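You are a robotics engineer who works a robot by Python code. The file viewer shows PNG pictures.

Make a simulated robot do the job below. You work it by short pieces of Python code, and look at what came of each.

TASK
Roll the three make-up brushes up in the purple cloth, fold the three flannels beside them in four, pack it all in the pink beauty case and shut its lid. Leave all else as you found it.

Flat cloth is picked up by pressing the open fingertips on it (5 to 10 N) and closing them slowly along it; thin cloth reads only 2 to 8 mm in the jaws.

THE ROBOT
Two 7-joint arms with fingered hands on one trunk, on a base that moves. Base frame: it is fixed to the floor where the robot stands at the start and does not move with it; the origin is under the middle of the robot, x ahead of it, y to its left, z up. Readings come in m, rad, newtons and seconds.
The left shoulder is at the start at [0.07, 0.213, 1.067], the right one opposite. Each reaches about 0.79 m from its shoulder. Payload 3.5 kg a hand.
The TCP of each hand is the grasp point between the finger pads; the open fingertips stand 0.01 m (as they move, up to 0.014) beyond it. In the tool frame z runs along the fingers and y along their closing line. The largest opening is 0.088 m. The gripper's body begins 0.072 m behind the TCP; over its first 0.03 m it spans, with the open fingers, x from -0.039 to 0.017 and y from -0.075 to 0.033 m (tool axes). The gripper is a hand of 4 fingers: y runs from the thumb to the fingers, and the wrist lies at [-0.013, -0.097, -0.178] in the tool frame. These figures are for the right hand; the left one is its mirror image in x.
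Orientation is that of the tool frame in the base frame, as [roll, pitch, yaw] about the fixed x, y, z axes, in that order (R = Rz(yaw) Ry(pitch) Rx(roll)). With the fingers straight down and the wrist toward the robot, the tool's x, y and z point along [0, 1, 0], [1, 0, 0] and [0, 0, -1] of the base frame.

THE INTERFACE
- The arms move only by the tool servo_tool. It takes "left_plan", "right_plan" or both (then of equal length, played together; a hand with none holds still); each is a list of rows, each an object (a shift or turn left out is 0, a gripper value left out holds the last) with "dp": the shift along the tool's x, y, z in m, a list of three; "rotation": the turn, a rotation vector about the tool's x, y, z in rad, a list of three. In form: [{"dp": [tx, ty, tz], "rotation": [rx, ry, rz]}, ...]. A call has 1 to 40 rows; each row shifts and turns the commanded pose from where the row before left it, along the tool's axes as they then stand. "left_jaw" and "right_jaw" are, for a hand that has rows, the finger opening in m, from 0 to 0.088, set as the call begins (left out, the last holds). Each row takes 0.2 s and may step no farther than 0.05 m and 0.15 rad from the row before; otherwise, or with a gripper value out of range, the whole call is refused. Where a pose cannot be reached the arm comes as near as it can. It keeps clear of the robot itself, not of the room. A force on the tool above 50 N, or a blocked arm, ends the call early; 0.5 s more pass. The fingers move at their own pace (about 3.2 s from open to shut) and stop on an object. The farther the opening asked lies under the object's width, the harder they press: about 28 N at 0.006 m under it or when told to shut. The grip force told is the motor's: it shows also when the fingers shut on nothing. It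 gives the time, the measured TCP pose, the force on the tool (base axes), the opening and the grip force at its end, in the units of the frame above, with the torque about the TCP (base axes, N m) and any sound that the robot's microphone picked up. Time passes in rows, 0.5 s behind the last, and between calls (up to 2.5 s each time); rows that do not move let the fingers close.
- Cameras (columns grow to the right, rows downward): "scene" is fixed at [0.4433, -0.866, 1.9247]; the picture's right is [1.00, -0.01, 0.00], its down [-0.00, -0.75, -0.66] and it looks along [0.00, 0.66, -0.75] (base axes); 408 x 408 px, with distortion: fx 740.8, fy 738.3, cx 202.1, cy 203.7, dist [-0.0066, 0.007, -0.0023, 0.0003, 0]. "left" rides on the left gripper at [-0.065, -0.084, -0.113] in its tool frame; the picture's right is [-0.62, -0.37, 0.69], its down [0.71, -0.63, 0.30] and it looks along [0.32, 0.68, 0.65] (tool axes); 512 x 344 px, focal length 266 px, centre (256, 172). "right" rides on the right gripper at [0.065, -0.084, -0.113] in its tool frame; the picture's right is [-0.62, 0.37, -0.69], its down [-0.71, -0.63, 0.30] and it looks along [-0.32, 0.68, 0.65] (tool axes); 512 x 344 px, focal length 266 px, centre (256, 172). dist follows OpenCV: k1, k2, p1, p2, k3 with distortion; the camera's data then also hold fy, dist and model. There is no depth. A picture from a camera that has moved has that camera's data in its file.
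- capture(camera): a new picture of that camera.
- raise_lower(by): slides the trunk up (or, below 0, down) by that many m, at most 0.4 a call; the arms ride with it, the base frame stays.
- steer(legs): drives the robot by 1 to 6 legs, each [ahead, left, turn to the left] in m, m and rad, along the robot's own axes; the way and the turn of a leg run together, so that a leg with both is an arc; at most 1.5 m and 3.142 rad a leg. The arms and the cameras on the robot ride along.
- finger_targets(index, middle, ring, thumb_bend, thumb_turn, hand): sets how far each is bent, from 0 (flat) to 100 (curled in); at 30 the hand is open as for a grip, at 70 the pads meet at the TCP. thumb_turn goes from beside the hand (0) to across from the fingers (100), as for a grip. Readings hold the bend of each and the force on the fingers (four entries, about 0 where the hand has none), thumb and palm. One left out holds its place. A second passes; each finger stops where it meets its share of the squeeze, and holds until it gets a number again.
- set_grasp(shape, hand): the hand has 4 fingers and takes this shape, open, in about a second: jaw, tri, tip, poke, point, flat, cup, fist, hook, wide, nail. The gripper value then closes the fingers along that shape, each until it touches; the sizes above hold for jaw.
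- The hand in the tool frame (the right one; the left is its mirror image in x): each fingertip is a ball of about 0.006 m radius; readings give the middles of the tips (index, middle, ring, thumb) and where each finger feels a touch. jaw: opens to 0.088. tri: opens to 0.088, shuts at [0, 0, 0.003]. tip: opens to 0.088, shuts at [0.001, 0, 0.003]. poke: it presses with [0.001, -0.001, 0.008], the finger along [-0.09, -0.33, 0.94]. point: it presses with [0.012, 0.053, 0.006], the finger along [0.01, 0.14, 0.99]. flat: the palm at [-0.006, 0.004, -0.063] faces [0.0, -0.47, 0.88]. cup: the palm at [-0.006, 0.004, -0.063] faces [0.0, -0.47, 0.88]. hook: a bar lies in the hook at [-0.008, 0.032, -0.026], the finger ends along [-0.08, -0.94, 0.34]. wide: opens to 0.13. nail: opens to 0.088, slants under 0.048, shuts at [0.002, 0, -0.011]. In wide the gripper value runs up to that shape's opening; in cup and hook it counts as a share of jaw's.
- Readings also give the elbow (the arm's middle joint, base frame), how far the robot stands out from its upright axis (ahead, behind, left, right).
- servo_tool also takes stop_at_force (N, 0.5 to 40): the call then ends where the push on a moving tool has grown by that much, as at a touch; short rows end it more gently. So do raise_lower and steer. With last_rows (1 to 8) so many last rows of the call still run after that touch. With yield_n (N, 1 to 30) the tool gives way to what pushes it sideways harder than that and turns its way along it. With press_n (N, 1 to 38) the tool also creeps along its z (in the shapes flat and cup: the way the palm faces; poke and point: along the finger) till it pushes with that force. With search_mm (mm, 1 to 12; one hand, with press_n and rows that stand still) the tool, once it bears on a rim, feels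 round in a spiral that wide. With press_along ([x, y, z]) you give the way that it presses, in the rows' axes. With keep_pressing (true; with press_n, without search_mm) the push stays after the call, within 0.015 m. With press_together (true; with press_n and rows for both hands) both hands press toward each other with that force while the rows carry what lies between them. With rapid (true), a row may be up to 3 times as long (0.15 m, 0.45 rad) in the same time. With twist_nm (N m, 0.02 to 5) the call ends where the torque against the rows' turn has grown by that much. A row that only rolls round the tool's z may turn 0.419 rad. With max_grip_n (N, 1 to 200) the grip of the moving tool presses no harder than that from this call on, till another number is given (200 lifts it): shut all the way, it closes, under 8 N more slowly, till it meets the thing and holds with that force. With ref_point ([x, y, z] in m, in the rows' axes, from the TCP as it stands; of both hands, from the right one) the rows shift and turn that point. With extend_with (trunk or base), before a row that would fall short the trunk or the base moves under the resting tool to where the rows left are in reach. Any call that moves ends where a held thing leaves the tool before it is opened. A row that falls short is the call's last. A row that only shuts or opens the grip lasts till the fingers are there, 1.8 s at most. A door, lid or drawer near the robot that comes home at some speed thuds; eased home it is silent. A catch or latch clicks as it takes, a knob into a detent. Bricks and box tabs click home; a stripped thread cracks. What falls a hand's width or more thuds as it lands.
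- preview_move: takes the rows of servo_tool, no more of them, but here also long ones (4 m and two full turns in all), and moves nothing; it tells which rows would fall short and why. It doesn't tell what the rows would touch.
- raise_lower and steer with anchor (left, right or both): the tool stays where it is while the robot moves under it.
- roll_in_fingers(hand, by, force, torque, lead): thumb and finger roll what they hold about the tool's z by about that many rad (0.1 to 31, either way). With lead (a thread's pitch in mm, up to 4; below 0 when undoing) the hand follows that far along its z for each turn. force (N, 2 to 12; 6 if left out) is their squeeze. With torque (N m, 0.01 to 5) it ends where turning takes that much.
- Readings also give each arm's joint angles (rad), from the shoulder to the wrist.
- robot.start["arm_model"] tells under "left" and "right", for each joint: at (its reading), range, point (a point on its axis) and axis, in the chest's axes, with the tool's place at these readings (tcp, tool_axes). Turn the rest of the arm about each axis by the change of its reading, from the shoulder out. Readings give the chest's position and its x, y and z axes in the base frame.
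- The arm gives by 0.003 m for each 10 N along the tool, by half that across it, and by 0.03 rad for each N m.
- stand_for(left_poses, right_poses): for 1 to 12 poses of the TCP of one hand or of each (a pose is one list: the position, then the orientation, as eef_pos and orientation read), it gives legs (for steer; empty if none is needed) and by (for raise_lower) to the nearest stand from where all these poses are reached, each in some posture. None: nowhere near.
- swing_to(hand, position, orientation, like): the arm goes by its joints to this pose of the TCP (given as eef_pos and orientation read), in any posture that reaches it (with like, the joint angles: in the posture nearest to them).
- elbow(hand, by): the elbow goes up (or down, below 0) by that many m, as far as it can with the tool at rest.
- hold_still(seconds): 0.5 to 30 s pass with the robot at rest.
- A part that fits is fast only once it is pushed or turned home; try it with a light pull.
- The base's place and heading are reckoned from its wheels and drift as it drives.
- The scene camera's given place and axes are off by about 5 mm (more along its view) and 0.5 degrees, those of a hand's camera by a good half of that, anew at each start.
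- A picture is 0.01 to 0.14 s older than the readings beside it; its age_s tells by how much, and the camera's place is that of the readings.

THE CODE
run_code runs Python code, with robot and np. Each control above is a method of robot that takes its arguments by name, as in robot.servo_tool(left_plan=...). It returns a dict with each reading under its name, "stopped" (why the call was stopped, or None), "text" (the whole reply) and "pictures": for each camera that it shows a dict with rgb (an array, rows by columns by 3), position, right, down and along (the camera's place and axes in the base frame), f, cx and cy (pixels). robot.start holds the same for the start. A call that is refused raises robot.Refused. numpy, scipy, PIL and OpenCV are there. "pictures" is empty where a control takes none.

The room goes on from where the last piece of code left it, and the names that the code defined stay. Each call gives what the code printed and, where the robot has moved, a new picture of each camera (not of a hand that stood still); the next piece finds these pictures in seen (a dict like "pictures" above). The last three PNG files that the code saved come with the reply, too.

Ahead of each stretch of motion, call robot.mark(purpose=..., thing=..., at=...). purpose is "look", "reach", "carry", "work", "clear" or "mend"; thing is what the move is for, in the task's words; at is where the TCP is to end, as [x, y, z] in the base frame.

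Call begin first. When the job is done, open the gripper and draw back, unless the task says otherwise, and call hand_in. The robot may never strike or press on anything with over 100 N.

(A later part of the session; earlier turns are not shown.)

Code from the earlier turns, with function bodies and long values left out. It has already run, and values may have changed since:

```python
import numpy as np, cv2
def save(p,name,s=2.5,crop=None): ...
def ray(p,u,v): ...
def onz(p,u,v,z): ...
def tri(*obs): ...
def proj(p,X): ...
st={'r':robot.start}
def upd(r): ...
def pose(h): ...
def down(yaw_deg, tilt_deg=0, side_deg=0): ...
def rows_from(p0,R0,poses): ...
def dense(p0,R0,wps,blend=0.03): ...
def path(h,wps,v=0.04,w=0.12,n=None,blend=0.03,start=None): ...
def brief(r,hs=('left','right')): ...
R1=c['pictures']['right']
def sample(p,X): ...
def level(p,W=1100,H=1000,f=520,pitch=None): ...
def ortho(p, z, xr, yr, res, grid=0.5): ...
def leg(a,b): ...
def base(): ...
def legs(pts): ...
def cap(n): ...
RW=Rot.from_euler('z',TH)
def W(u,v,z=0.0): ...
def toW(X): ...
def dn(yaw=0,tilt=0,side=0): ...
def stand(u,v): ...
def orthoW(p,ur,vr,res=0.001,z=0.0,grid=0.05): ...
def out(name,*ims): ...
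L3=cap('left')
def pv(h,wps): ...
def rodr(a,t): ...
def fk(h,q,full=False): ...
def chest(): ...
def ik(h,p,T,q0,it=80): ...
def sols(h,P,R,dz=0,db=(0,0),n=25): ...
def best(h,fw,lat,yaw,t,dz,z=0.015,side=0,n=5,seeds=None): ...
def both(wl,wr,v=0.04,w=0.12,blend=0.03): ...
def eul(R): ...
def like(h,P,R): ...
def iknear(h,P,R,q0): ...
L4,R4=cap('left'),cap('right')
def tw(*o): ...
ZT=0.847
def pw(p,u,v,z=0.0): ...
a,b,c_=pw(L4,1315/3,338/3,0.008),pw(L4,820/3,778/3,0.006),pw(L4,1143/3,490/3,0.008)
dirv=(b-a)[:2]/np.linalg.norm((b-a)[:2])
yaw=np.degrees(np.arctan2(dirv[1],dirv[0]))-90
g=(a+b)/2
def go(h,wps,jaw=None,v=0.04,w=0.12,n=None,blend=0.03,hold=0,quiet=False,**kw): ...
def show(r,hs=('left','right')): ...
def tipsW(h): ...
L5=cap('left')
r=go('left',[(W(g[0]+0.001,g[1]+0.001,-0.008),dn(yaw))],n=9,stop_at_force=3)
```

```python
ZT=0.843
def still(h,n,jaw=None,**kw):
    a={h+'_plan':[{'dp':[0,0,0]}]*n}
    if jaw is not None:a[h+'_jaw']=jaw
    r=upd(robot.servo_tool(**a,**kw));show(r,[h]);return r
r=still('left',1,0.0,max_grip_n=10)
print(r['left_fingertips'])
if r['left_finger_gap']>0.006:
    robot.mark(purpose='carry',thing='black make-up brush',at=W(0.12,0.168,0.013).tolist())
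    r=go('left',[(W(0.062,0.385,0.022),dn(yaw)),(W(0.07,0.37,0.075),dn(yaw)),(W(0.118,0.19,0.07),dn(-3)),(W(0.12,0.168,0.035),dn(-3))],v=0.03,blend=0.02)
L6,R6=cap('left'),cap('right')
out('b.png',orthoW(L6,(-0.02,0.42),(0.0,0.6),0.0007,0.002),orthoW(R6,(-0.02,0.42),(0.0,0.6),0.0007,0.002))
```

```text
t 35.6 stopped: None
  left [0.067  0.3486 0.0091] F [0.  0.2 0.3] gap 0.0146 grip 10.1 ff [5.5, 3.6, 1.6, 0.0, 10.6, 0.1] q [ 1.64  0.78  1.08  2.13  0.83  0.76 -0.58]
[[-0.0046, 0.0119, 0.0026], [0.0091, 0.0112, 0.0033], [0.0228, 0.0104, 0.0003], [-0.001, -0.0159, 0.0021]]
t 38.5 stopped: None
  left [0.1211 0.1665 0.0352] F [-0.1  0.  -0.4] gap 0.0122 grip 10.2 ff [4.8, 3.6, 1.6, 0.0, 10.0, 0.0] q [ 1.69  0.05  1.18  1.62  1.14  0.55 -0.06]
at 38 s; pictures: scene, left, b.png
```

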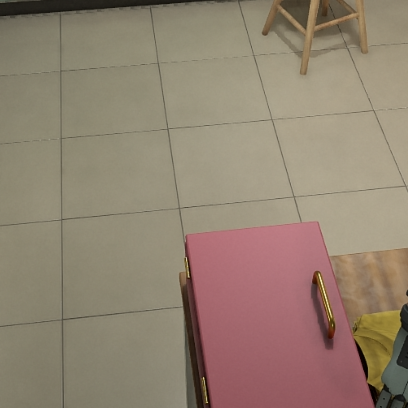

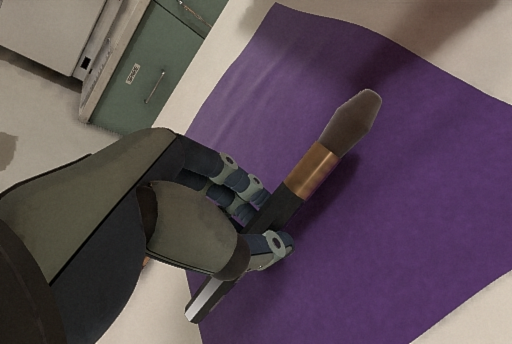

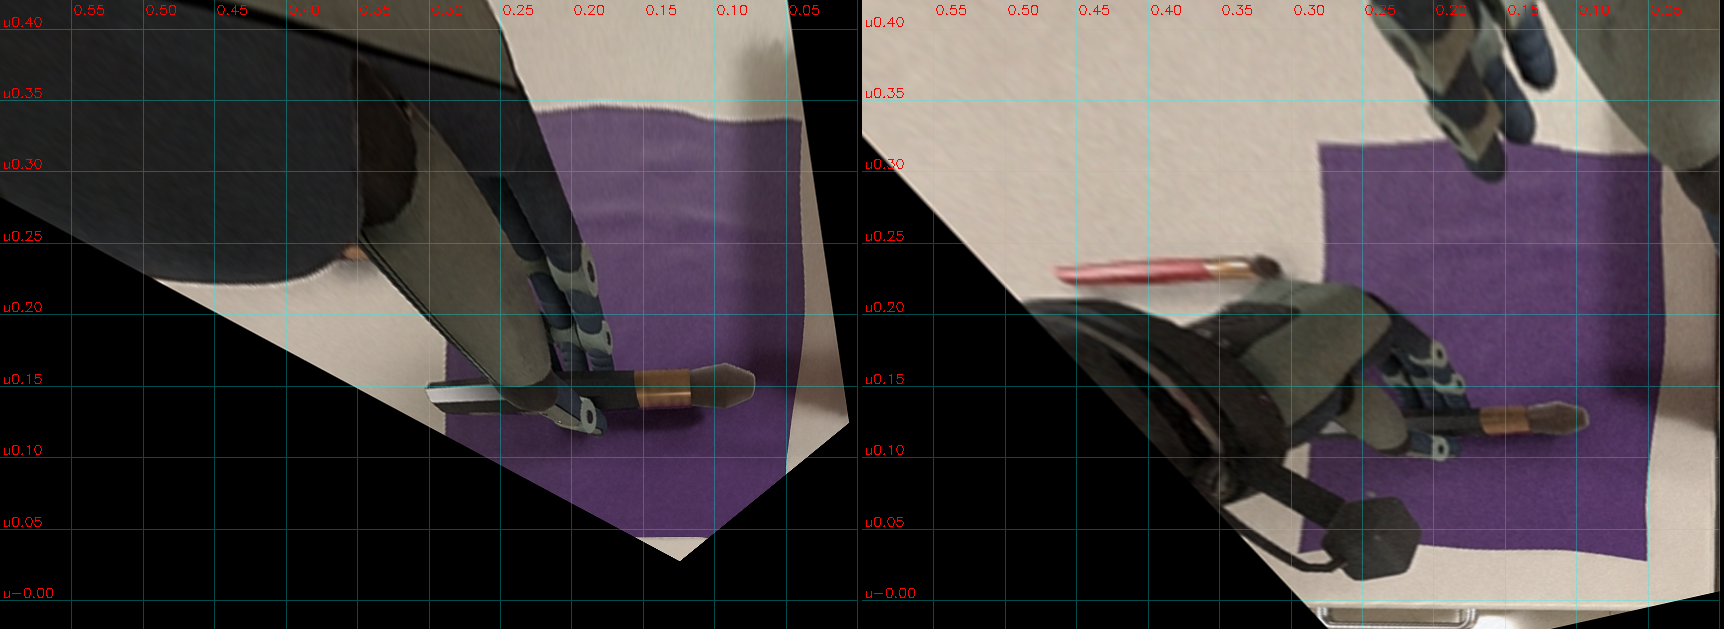

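```python
r=go('left',[(W(0.12,0.168,0.0135),dn(-3))],n=4)
robot.mark(purpose='clear',thing='black make-up brush',at=W(0.12,0.168,0.0135).tolist())
r=still('left',2,0.032)
a=pw(L4,287,191,0.006);b=pw(L3,322,340,0.004);print(a,b,pw(L4,690/3,655/3,0.006),pw(R1,503/2.5,304/2.5,0.004),pw(R1,376/2.5,236/2.5,0.006))
dirv=(b-a)[:2]/np.linalg.norm((b-a)[:2]);yaw=np.degrees(np.arctan2(dirv[1],dirv[0]))-90;g=(a+b)/2;print(yaw,g,np.linalg.norm(b-a))
robot.mark(purpose='reach',thing='white make-up brush',at=W(g[0],g[1],0.01).tolist())
r=go('left',[(W(0.12,0.172,0.06),dn(-3)),(W(g[0]-0.005,g[1]-0.02,0.09),dn(yaw)),(W(g[0],g[1],0.055),dn(yaw))],blend=0.02)
L7,R7=cap('left'),cap('right')
out('b.png',orthoW(L7,(-0.02,0.42),(0.0,0.6),0.0007,0.006),orthoW(R7,(-0.02,0.42),(0.0,0.6),0.0007,0.006));save(L7,'a.png',3)
```

```text
t 39.7 stopped: None
  left [0.1198 0.1683 0.0134] F [-0.2  0.2 -0.2] gap 0.0122 grip 10.0 ff [4.9, 3.6, 1.7, 0.1, 10.0, 0.1] q [ 1.65  0.04  1.14  1.6   1.1   0.58 -0.08]
t 41.4 stopped: None
  left [0.1199 0.1684 0.0138] F [-0.2  0.1 -0.1] gap 0.0297 grip 0.1 ff [0.0, 0.1, 0.1, 0.0, 0.0, 0.0] q [ 1.65  0.04  1.14  1.6   1.1   0.58 -0.08]
[0.1172 0.3801 0.006 ] [0.1976 0.5191 0.004 ] [0.1564 0.452  0.006 ] [0.2048 0.506  0.004 ] [0.1306 0.3713 0.006 ]
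-30.0371450428557 [0.1574 0.4496 0.005 ] 0.16051210262192475
t 44.5 stopped: None
  left [0.1572 0.45   0.0533] F [ 0.1 -0.  -0.4] gap 0.0297 grip 0.1 ff [0.1, 0.0, 0.0, 0.0, 0.1, 0.0] q [ 1.8   0.99  1.    1.71  0.56  0.04 -1.39]
at 45 s; pictures: scene, left, b.png, a.png
```

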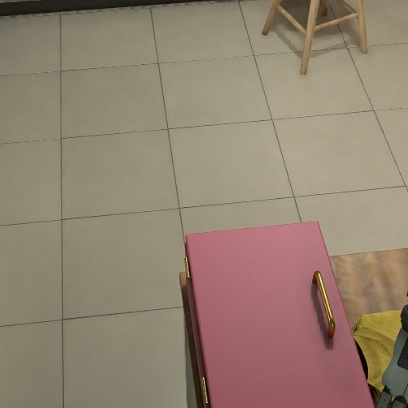

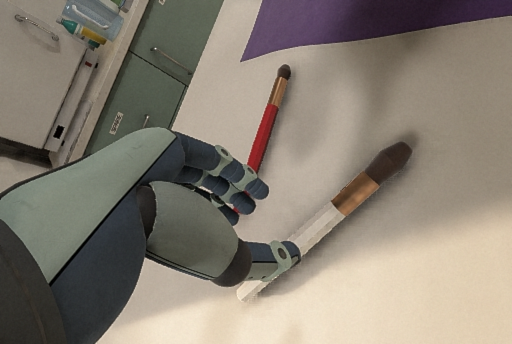

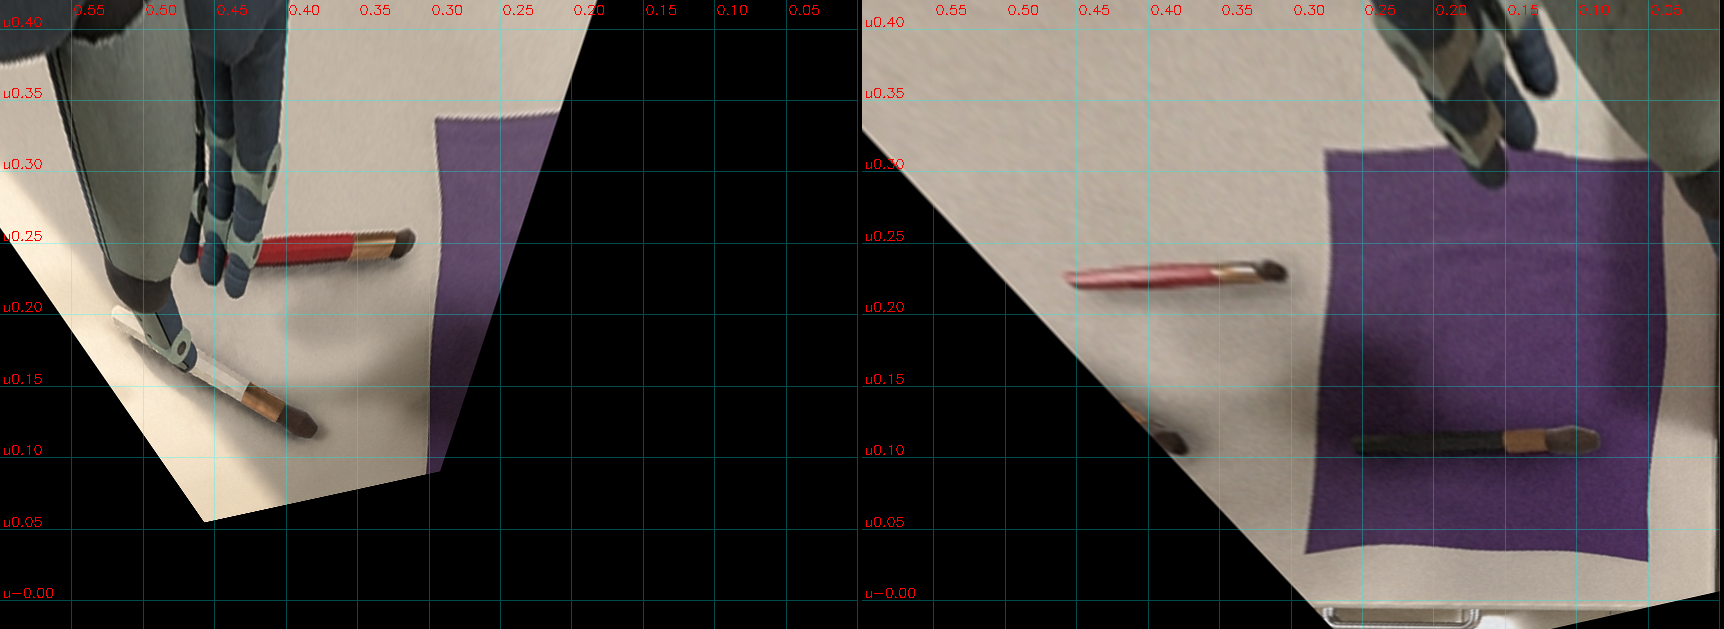

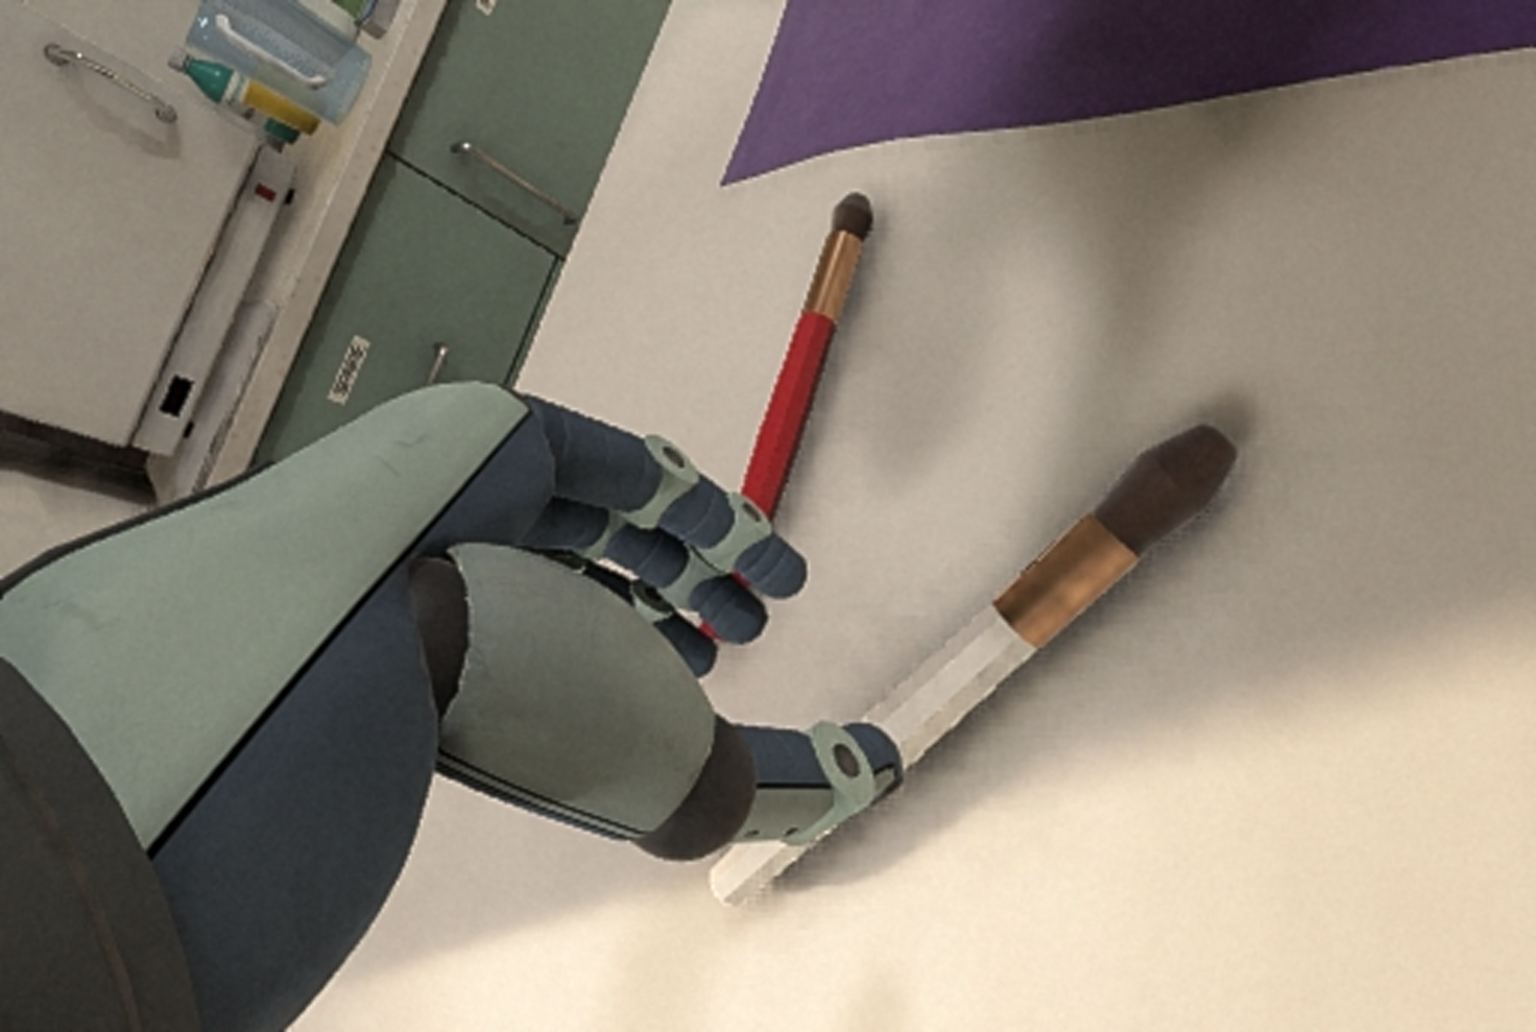

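```python
a,b=pw(L7,1222/3,440/3,0.006),pw(L7,728/3,885/3,0.004);g=(a+b)/2;print(a,b,g)
r=go('left',[(W(g[0]+0.001,g[1],0.0095),dn(yaw))],n=5,v=0.02)
r=still('left',1,0.0,max_grip_n=8)
assert r['left_finger_gap']>0.005
robot.mark(purpose='carry',thing='white make-up brush',at=W(0.139,0.168,0.025).tolist())
r=go('left',[(W(g[0],g[1]-0.01,0.065),dn(yaw)),(W(0.14,0.19,0.07),dn(-3,-10)),(W(0.139,0.168,0.026),dn(-3,-15))],v=0.033,blend=0.025)
print(tipsW('left'))
L8,R8=cap('left'),cap('right');save(L8,'a.png',3)
```

```text
[0.1166 0.3808 0.006 ] [0.2    0.5185 0.004 ] [0.1583 0.4497 0.005 ]
t 46.0 stopped: None
  left [0.1593 0.4489 0.0097] F [ 0.1  0.1 -0.1] gap 0.0297 grip 0.1 ff [0.0, 0.1, 0.0, 0.0, 0.0, 0.1] q [ 1.66  0.96  1.02  1.65  0.45  0.08 -1.44]
t 47.5 stopped: None
  left [0.159  0.4489 0.0101] F [-0.1  0.2 -0.2] gap 0.0092 grip 7.4 ff [4.9, 2.8, 1.3, 0.0, 8.9, 0.0] q [ 1.67  0.96  1.02  1.65  0.45  0.08 -1.44]
t 51.0 stopped: None
  left [0.1387 0.1687 0.0261] F [ 0.   0.1 -0.5] gap 0.0095 grip 8.0 ff [4.4, 3.1, 1.6, 0.1, 9.1, 0.0] q [ 1.66  0.01  1.2   1.31  1.11  0.19 -0.31]
[[0.1501 0.1628 0.0184]
 [0.1498 0.1767 0.0196]
 [0.1505 0.1915 0.0232]
 [0.1263 0.1701 0.0261]]
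at 51 s; pictures: scene, left, a.png
```

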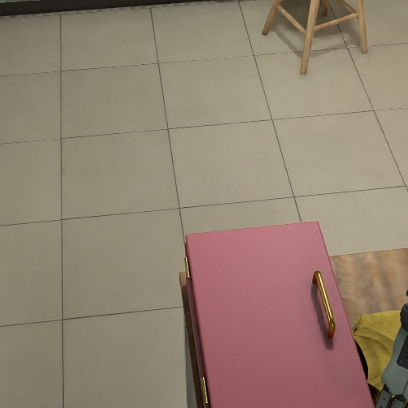

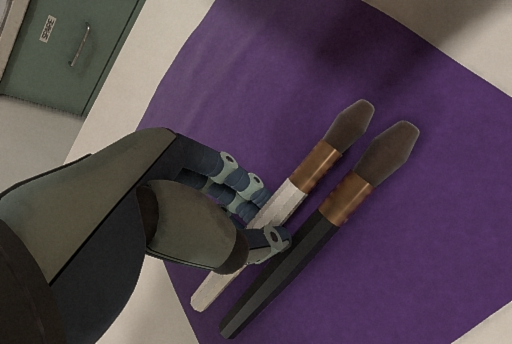

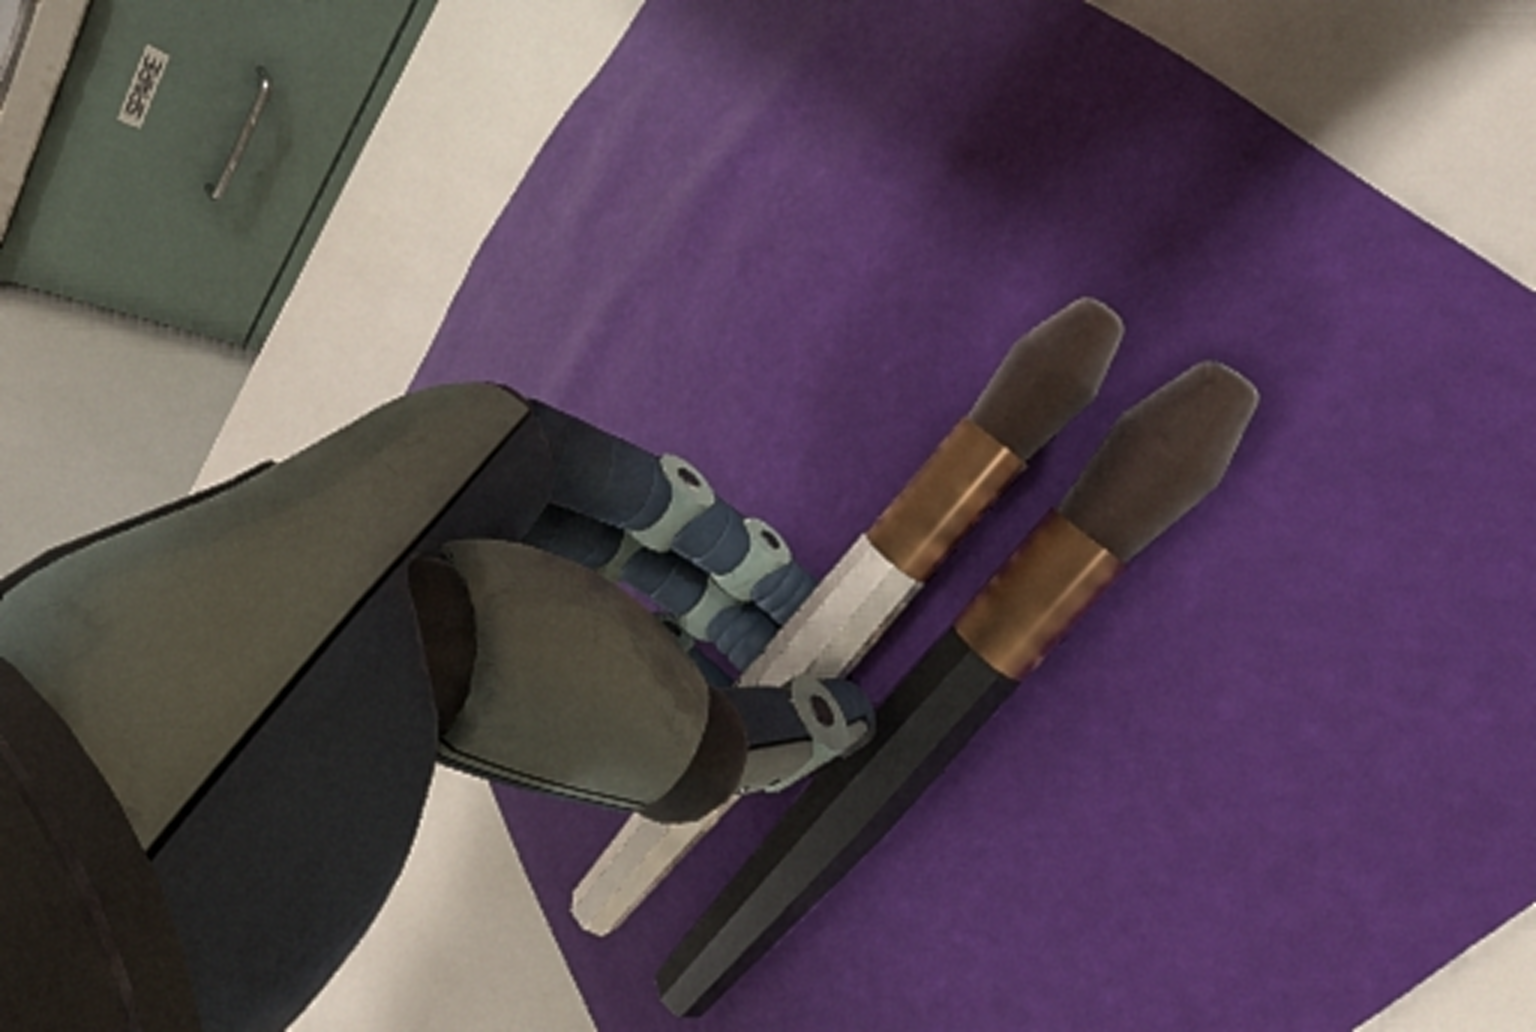

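```python
robot.mark(purpose='clear',thing='white make-up brush',at=W(0.139,0.168,0.025).tolist())
r=still('left',2,0.024)
a,b=pw(L7,857/3,197/3,0.006),pw(L3,334,296,0.004);print(a,b,pw(L7,762/3,495/3,0.006))
dirv=(b-a)[:2]/np.linalg.norm((b-a)[:2]);yaw=np.degrees(np.arctan2(dirv[1],dirv[0]))-90;g=(a+b)/2;print(yaw,g,np.linalg.norm(b-a))
robot.mark(purpose='reach',thing='red make-up brush',at=W(g[0],g[1],0.01).tolist())
r=go('left',[(W(0.14,0.175,0.065),dn(-3,-10)),(W(g[0]-0.01,g[1]-0.02,0.075),dn(yaw)),(W(g[0],g[1],0.045),dn(yaw))],blend=0.02,jaw=0.03)
L9,R9=cap('left'),cap('right')
out('b.png',orthoW(L9,(-0.02,0.42),(0.0,0.6),0.0007,0.006),orthoW(R9,(-0.02,0.42),(0.0,0.6),0.0007,0.006));save(L9,'a.png',3)
```

```text
t 52.6 stopped: None
  left [0.139  0.1688 0.0261] F [-0.1  0.  -0.2] gap 0.0251 grip 0.1 ff [0.0, 0.1, 0.0, 0.0, 0.0, 0.0] q [ 1.66  0.01  1.2   1.31  1.11  0.19 -0.32]
[0.2502 0.3119 0.006 ] [0.2367 0.461  0.004 ] [0.2416 0.4153 0.006 ]
5.16787230754845 [0.2434 0.3865 0.005 ] 0.1497353541913718
t 55.4 stopped: None
  left [0.2439 0.3862 0.0448] F [-0.1  0.1 -0.2] gap 0.0308 grip 0.1 ff [0.0, 0.1, 0.2, 0.0, 0.0, 0.0] q [ 1.72  0.51  1.06  1.38  0.8   0.32 -0.63]
at 55 s; pictures: scene, left, b.png, a.png
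```

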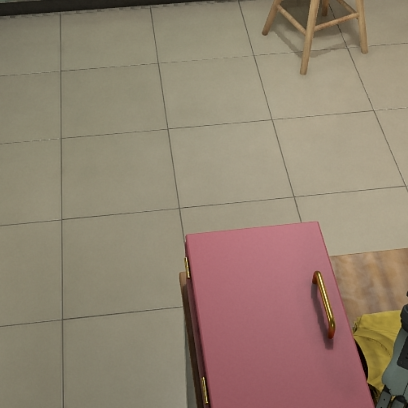

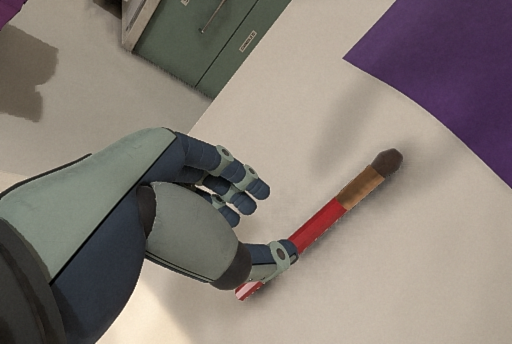

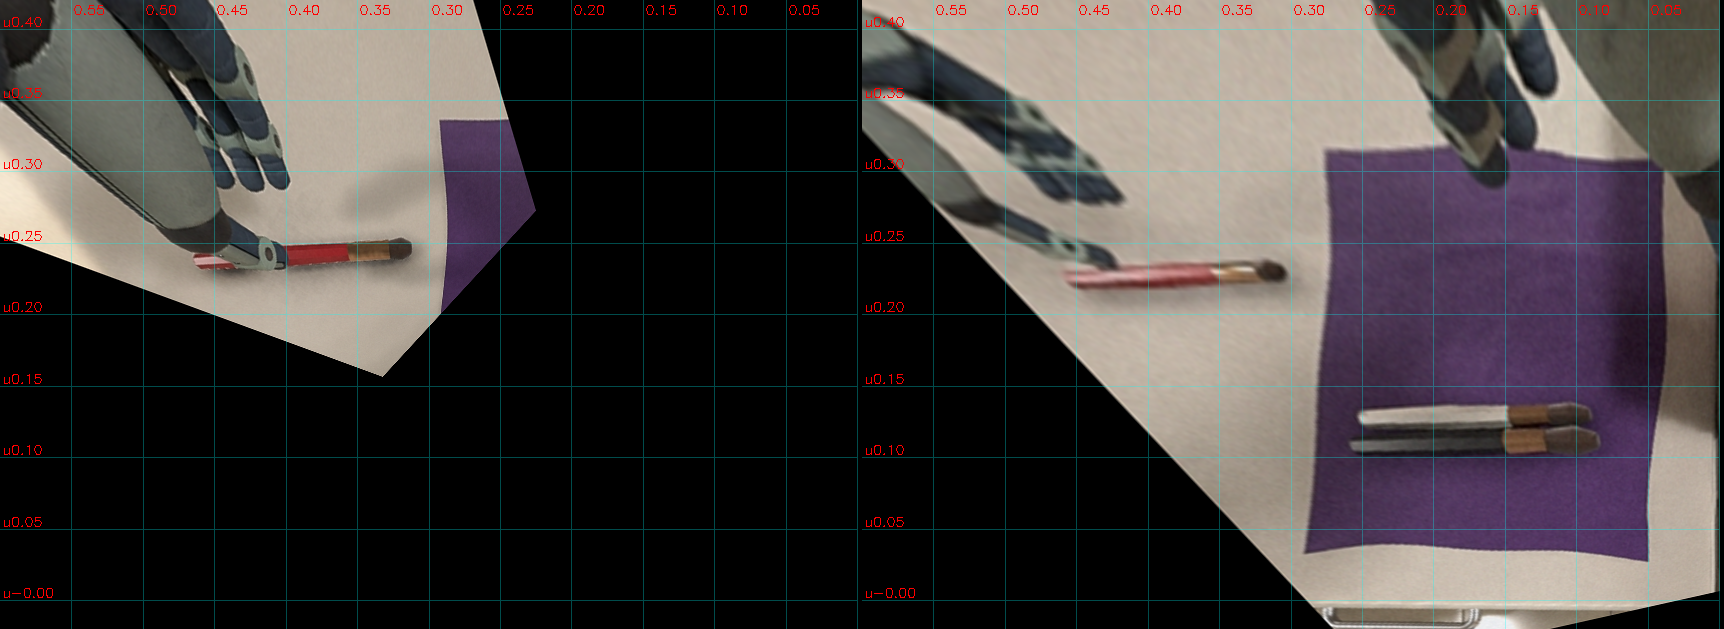

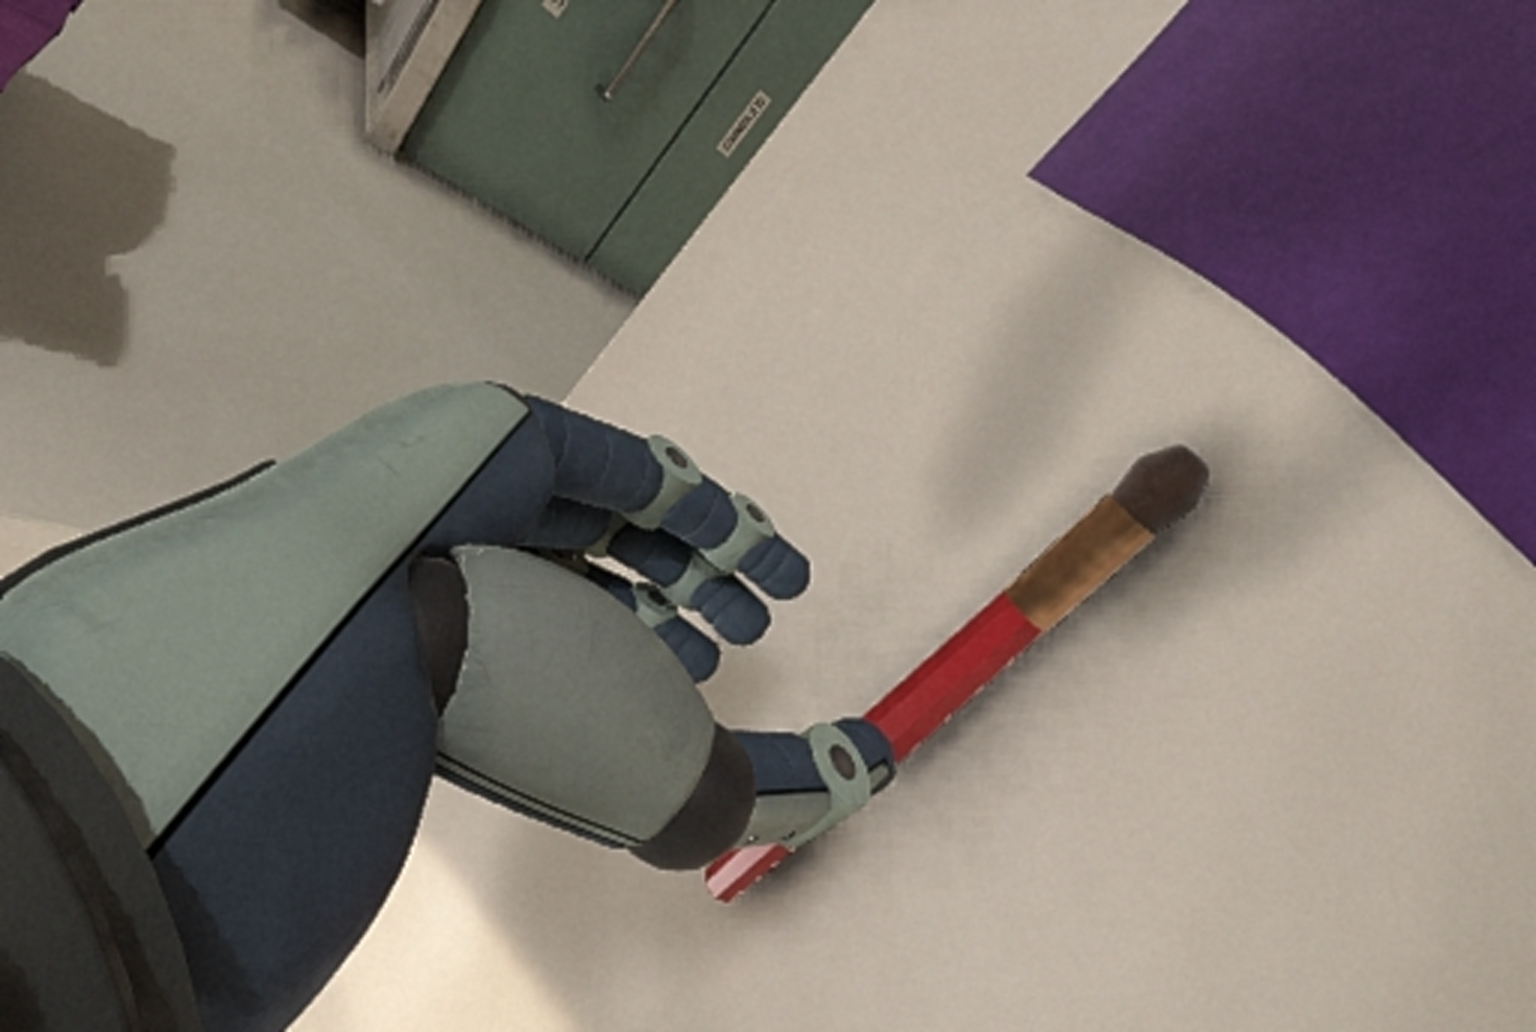

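```python
a,b=pw(L9,1192/3,458/3,0.005),pw(L9,720/3,882/3,0.004);g=(a+b)/2;print(a,b,g)
r=go('left',[(W(g[0]+0.001,g[1],0.008),dn(yaw-1))],n=5,v=0.02)
r=still('left',1,0.0,max_grip_n=8)
assert r['left_finger_gap']>0.004
robot.mark(purpose='carry',thing='red make-up brush',at=W(0.131,0.168,0.027).tolist())
r=go('left',[(W(g[0]-0.005,g[1]-0.01,0.06),dn(yaw)),(W(0.135,0.19,0.07),dn(-3,0)),(W(0.1315,0.168,0.028),dn(-3,0))],v=0.033,blend=0.025)
print(tipsW('left'))
L10,R10=cap('left'),cap('right');save(L10,'a.png',3)
```

```text
[0.2471 0.3128 0.005 ] [0.2379 0.4617 0.004 ] [0.2425 0.3873 0.0045]
t 56.9 stopped: None
  left [0.2436 0.3871 0.0089] F [ 0.1 -0.1  0.7] gap 0.0308 grip 0.0 ff [1.1, 0.1, 0.1, 0.1, 0.0, 0.0] q [ 1.65  0.5   1.02  1.34  0.7   0.34 -0.67]
t 59.0 stopped: None
  left [0.2436 0.387  0.0087] F [-0.3 -0.3  1.8] gap 0.0095 grip 8.3 ff [6.6, 1.7, 0.7, 0.0, 7.7, 0.0] q [ 1.65  0.5   1.02  1.34  0.7   0.34 -0.67]
t 61.7 stopped: None
  left [0.1309 0.1662 0.0292] F [0.  0.3 3.1] gap 0.0081 grip 8.0 ff [5.2, 1.8, 1.2, 0.1, 11.6, 0.0] q [ 1.67  0.04  1.17  1.57  1.1   0.54 -0.11]
[[0.1389 0.1612 0.0263]
 [0.1392 0.1745 0.026 ]
 [0.1394 0.189  0.0293]
 [0.1163 0.1669 0.0257]]
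at 62 s; pictures: scene, left, a.png
```

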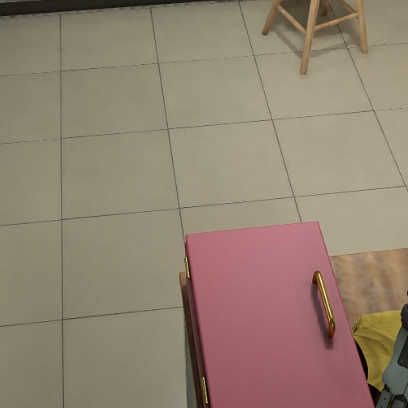

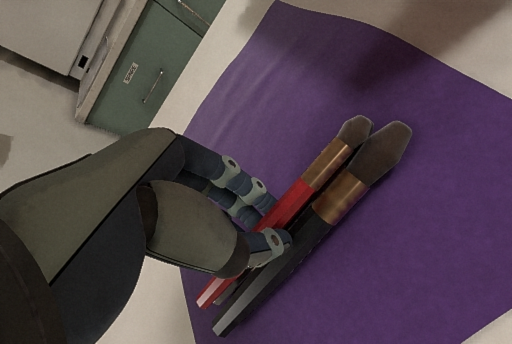

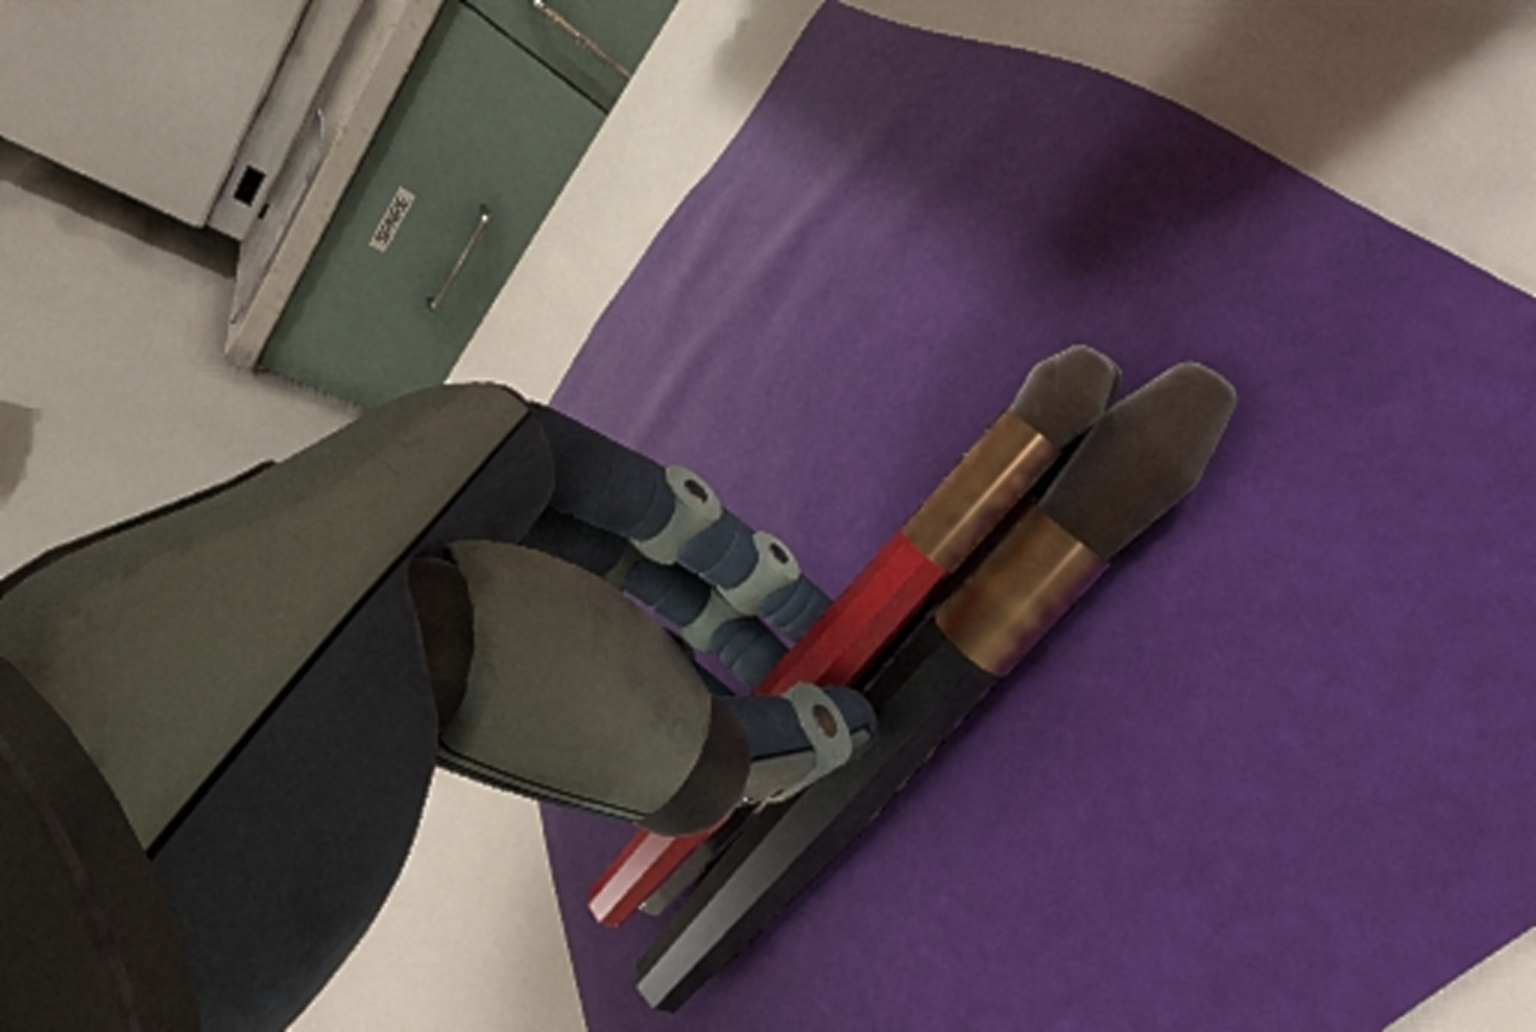

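```python
robot.mark(purpose='clear',thing='red make-up brush',at=W(0.131,0.168,0.032).tolist())
r=go('left',[(W(0.131,0.167,0.0315),dn(-3))],n=1,jaw=0.021,hold=1)
robot.mark(purpose='reach',thing='purple cloth',at=W(0.06,0.26,0.011).tolist())
pl=both([(W(0.128,0.172,0.07),dn(-3)),(W(0.062,0.262,0.075),dn(-20)),(W(0.06,0.262,0.045),dn(-20))],[(W(0.07,0.06,0.14),dn(30)),(W(0.054,0.078,0.045),dn(20))],blend=0.02)
t=robot.preview_move(**pl)['text'];print(t)
if 'every row' in t:
    r=upd(robot.servo_tool(**pl,left_jaw=0.032,right_jaw=0.032));show(r)
L11,R11=cap('left'),cap('right')
out('b.png',orthoW(L11,(-0.02,0.42),(0.0,0.4),0.0005,0.002),orthoW(R11,(-0.02,0.42),(0.0,0.4),0.0005,0.002))
```

```text
t 63.3 stopped: None
  left [0.1317 0.1691 0.0299] F [-0.  -0.1 -0.5] gap 0.0205 grip 0.0 ff [0.1, 0.0, 0.0, 0.1, 0.0, 0.0] q [ 1.68  0.05  1.17  1.58  1.1   0.54 -0.11]
every row is in reach
left fingertips at the last pose, as now bent (base frame): [[0.775, -0.664, 0.884], [0.773, -0.678, 0.885], [0.77, -0.692, 0.888], [0.808, -0.677, 0.885]]
right fingertips at the last pose, as now bent (base frame): [[0.732, -0.518, 0.886], [0.725, -0.506, 0.885], [0.719, -0.493, 0.888], [0.818, -0.468, 0.887]]
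t 67.0 stopped: None
  left [0.0606 0.262  0.0451] F [ 0.   0.2 -0.3] gap 0.0297 grip 0.1 ff [0.1, 0.0, 0.0, 0.0, 0.0, 0.1] q [ 1.73  0.54  1.14  2.13  0.93  0.67 -0.47]
  right [0.0543 0.0791 0.0451] F [ 0.1  0.2 -0.3] gap 0.0319 grip 0.1 ff [0.0, 0.0, 0.0, 0.0, 0.1, 0.0] q [ 2.29 -0.09  0.12  2.23 -0.12  0.58 -0.24]
at 67 s; pictures: scene, right, left, b.png
```

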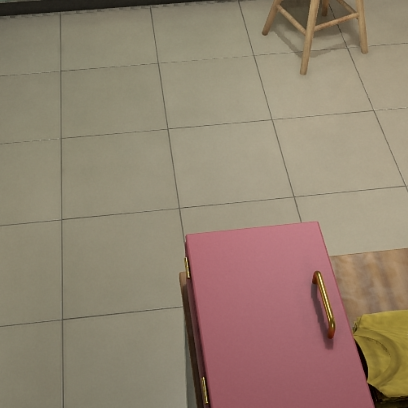

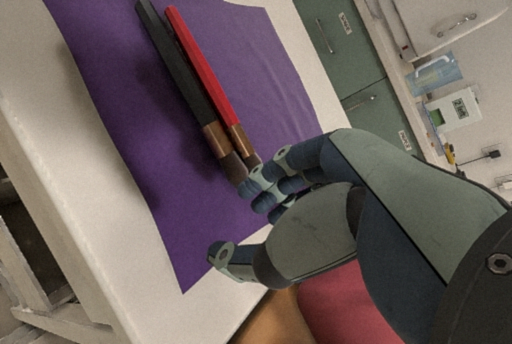

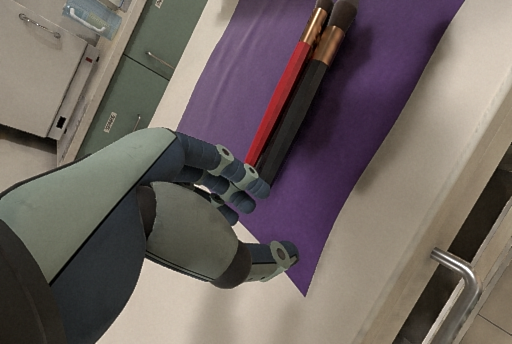

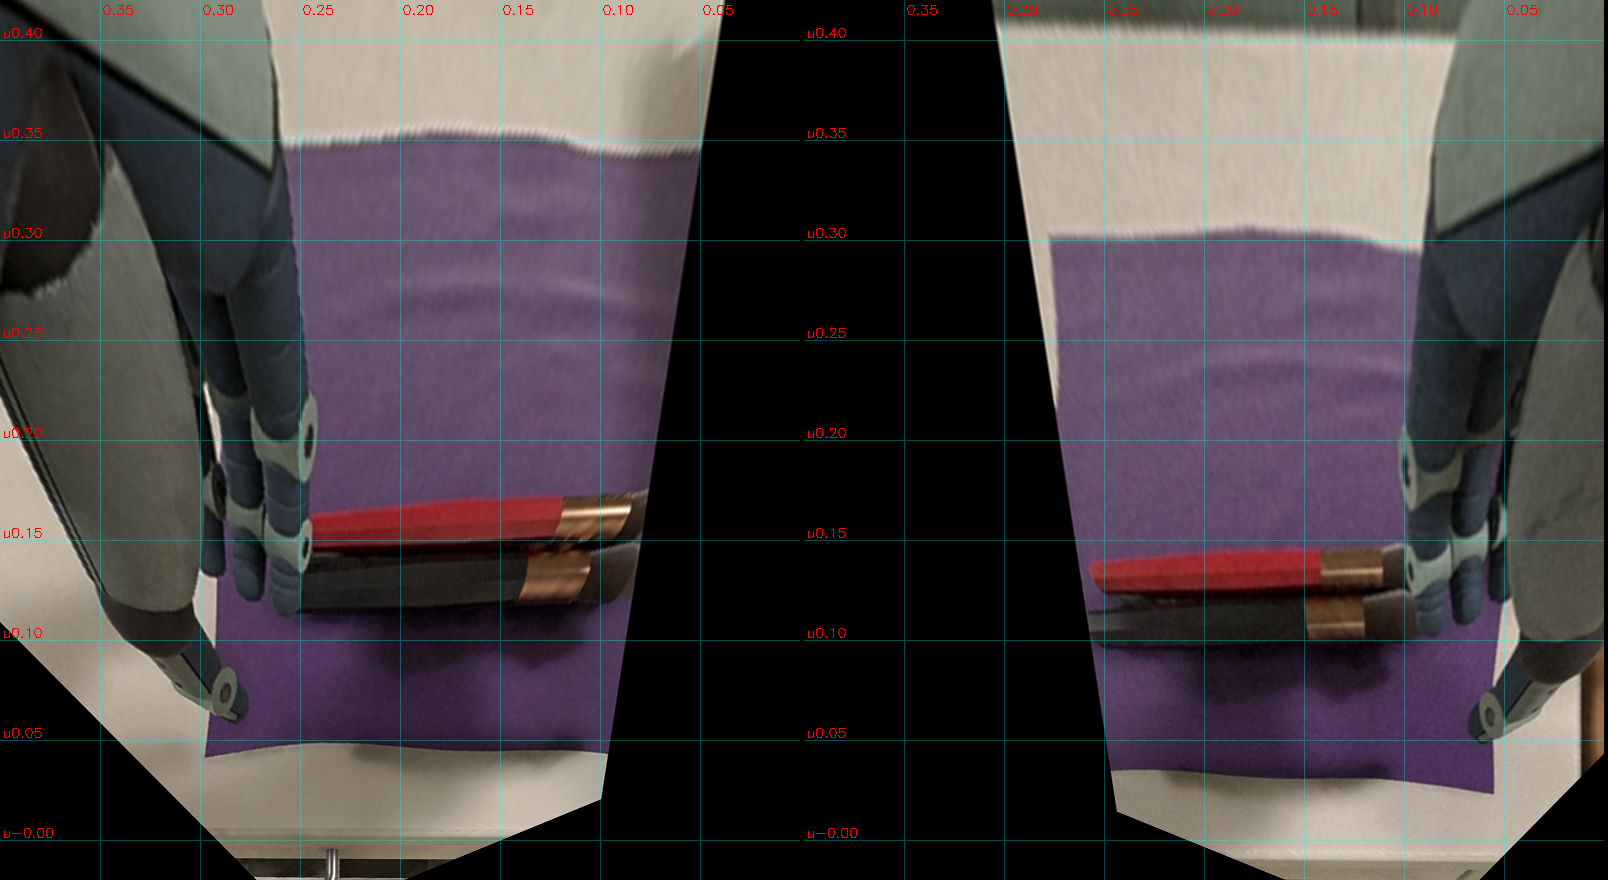

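```python
save(R11,'a.png',3);save(R10,'c.png',3)
print('R near-right',tw((R4,146/3,612/3),(R11,183,293.5)))
print('R far-left',tw((R4,783/3,332/3),(R11,264,7)))
print('L far-left',tw((L9,1027/3,175/3),(L7,720/3,185/3),(L5,635/3,182/3)))
print('L near-left',pw(L11,305,297,0.002))
for h,p in (('right',R11),('left',L11)):
    p0,R0=pose(h);print(h,[ (proj(p,p0+R0.apply(t))*3).round() for t in st['r'][h+'_fingertips']])
print(tipsW('left'),tipsW('right'))
```

```text
R near-right (array([ 0.0283,  0.0525, -0.0069]), [0.0007, 0.0007])
R far-left (array([ 0.3347,  0.2935, -0.0119]), [0.0009, 0.0009])
L far-left (array([0.342 , 0.292 , 0.0018]), [0.0013, 0.0012, 0.0008])
L near-left [0.0413 0.2976 0.002 ]
right [array([746., 571.]), array([786., 620.]), array([833., 653.]), array([670., 763.])]
left [array([791., 568.]), array([745., 611.]), array([695., 655.]), array([863., 761.])]
[[0.0791 0.249  0.0413]
 [0.0845 0.2624 0.0423]
 [0.0894 0.2764 0.0449]
 [0.04   0.27   0.0419]] [[0.0733 0.0912 0.0422]
 [0.0775 0.0775 0.0421]
 [0.083  0.0656 0.0449]
 [0.0335 0.071  0.0431]]
at 67 s; pictures: a.png, c.png
```

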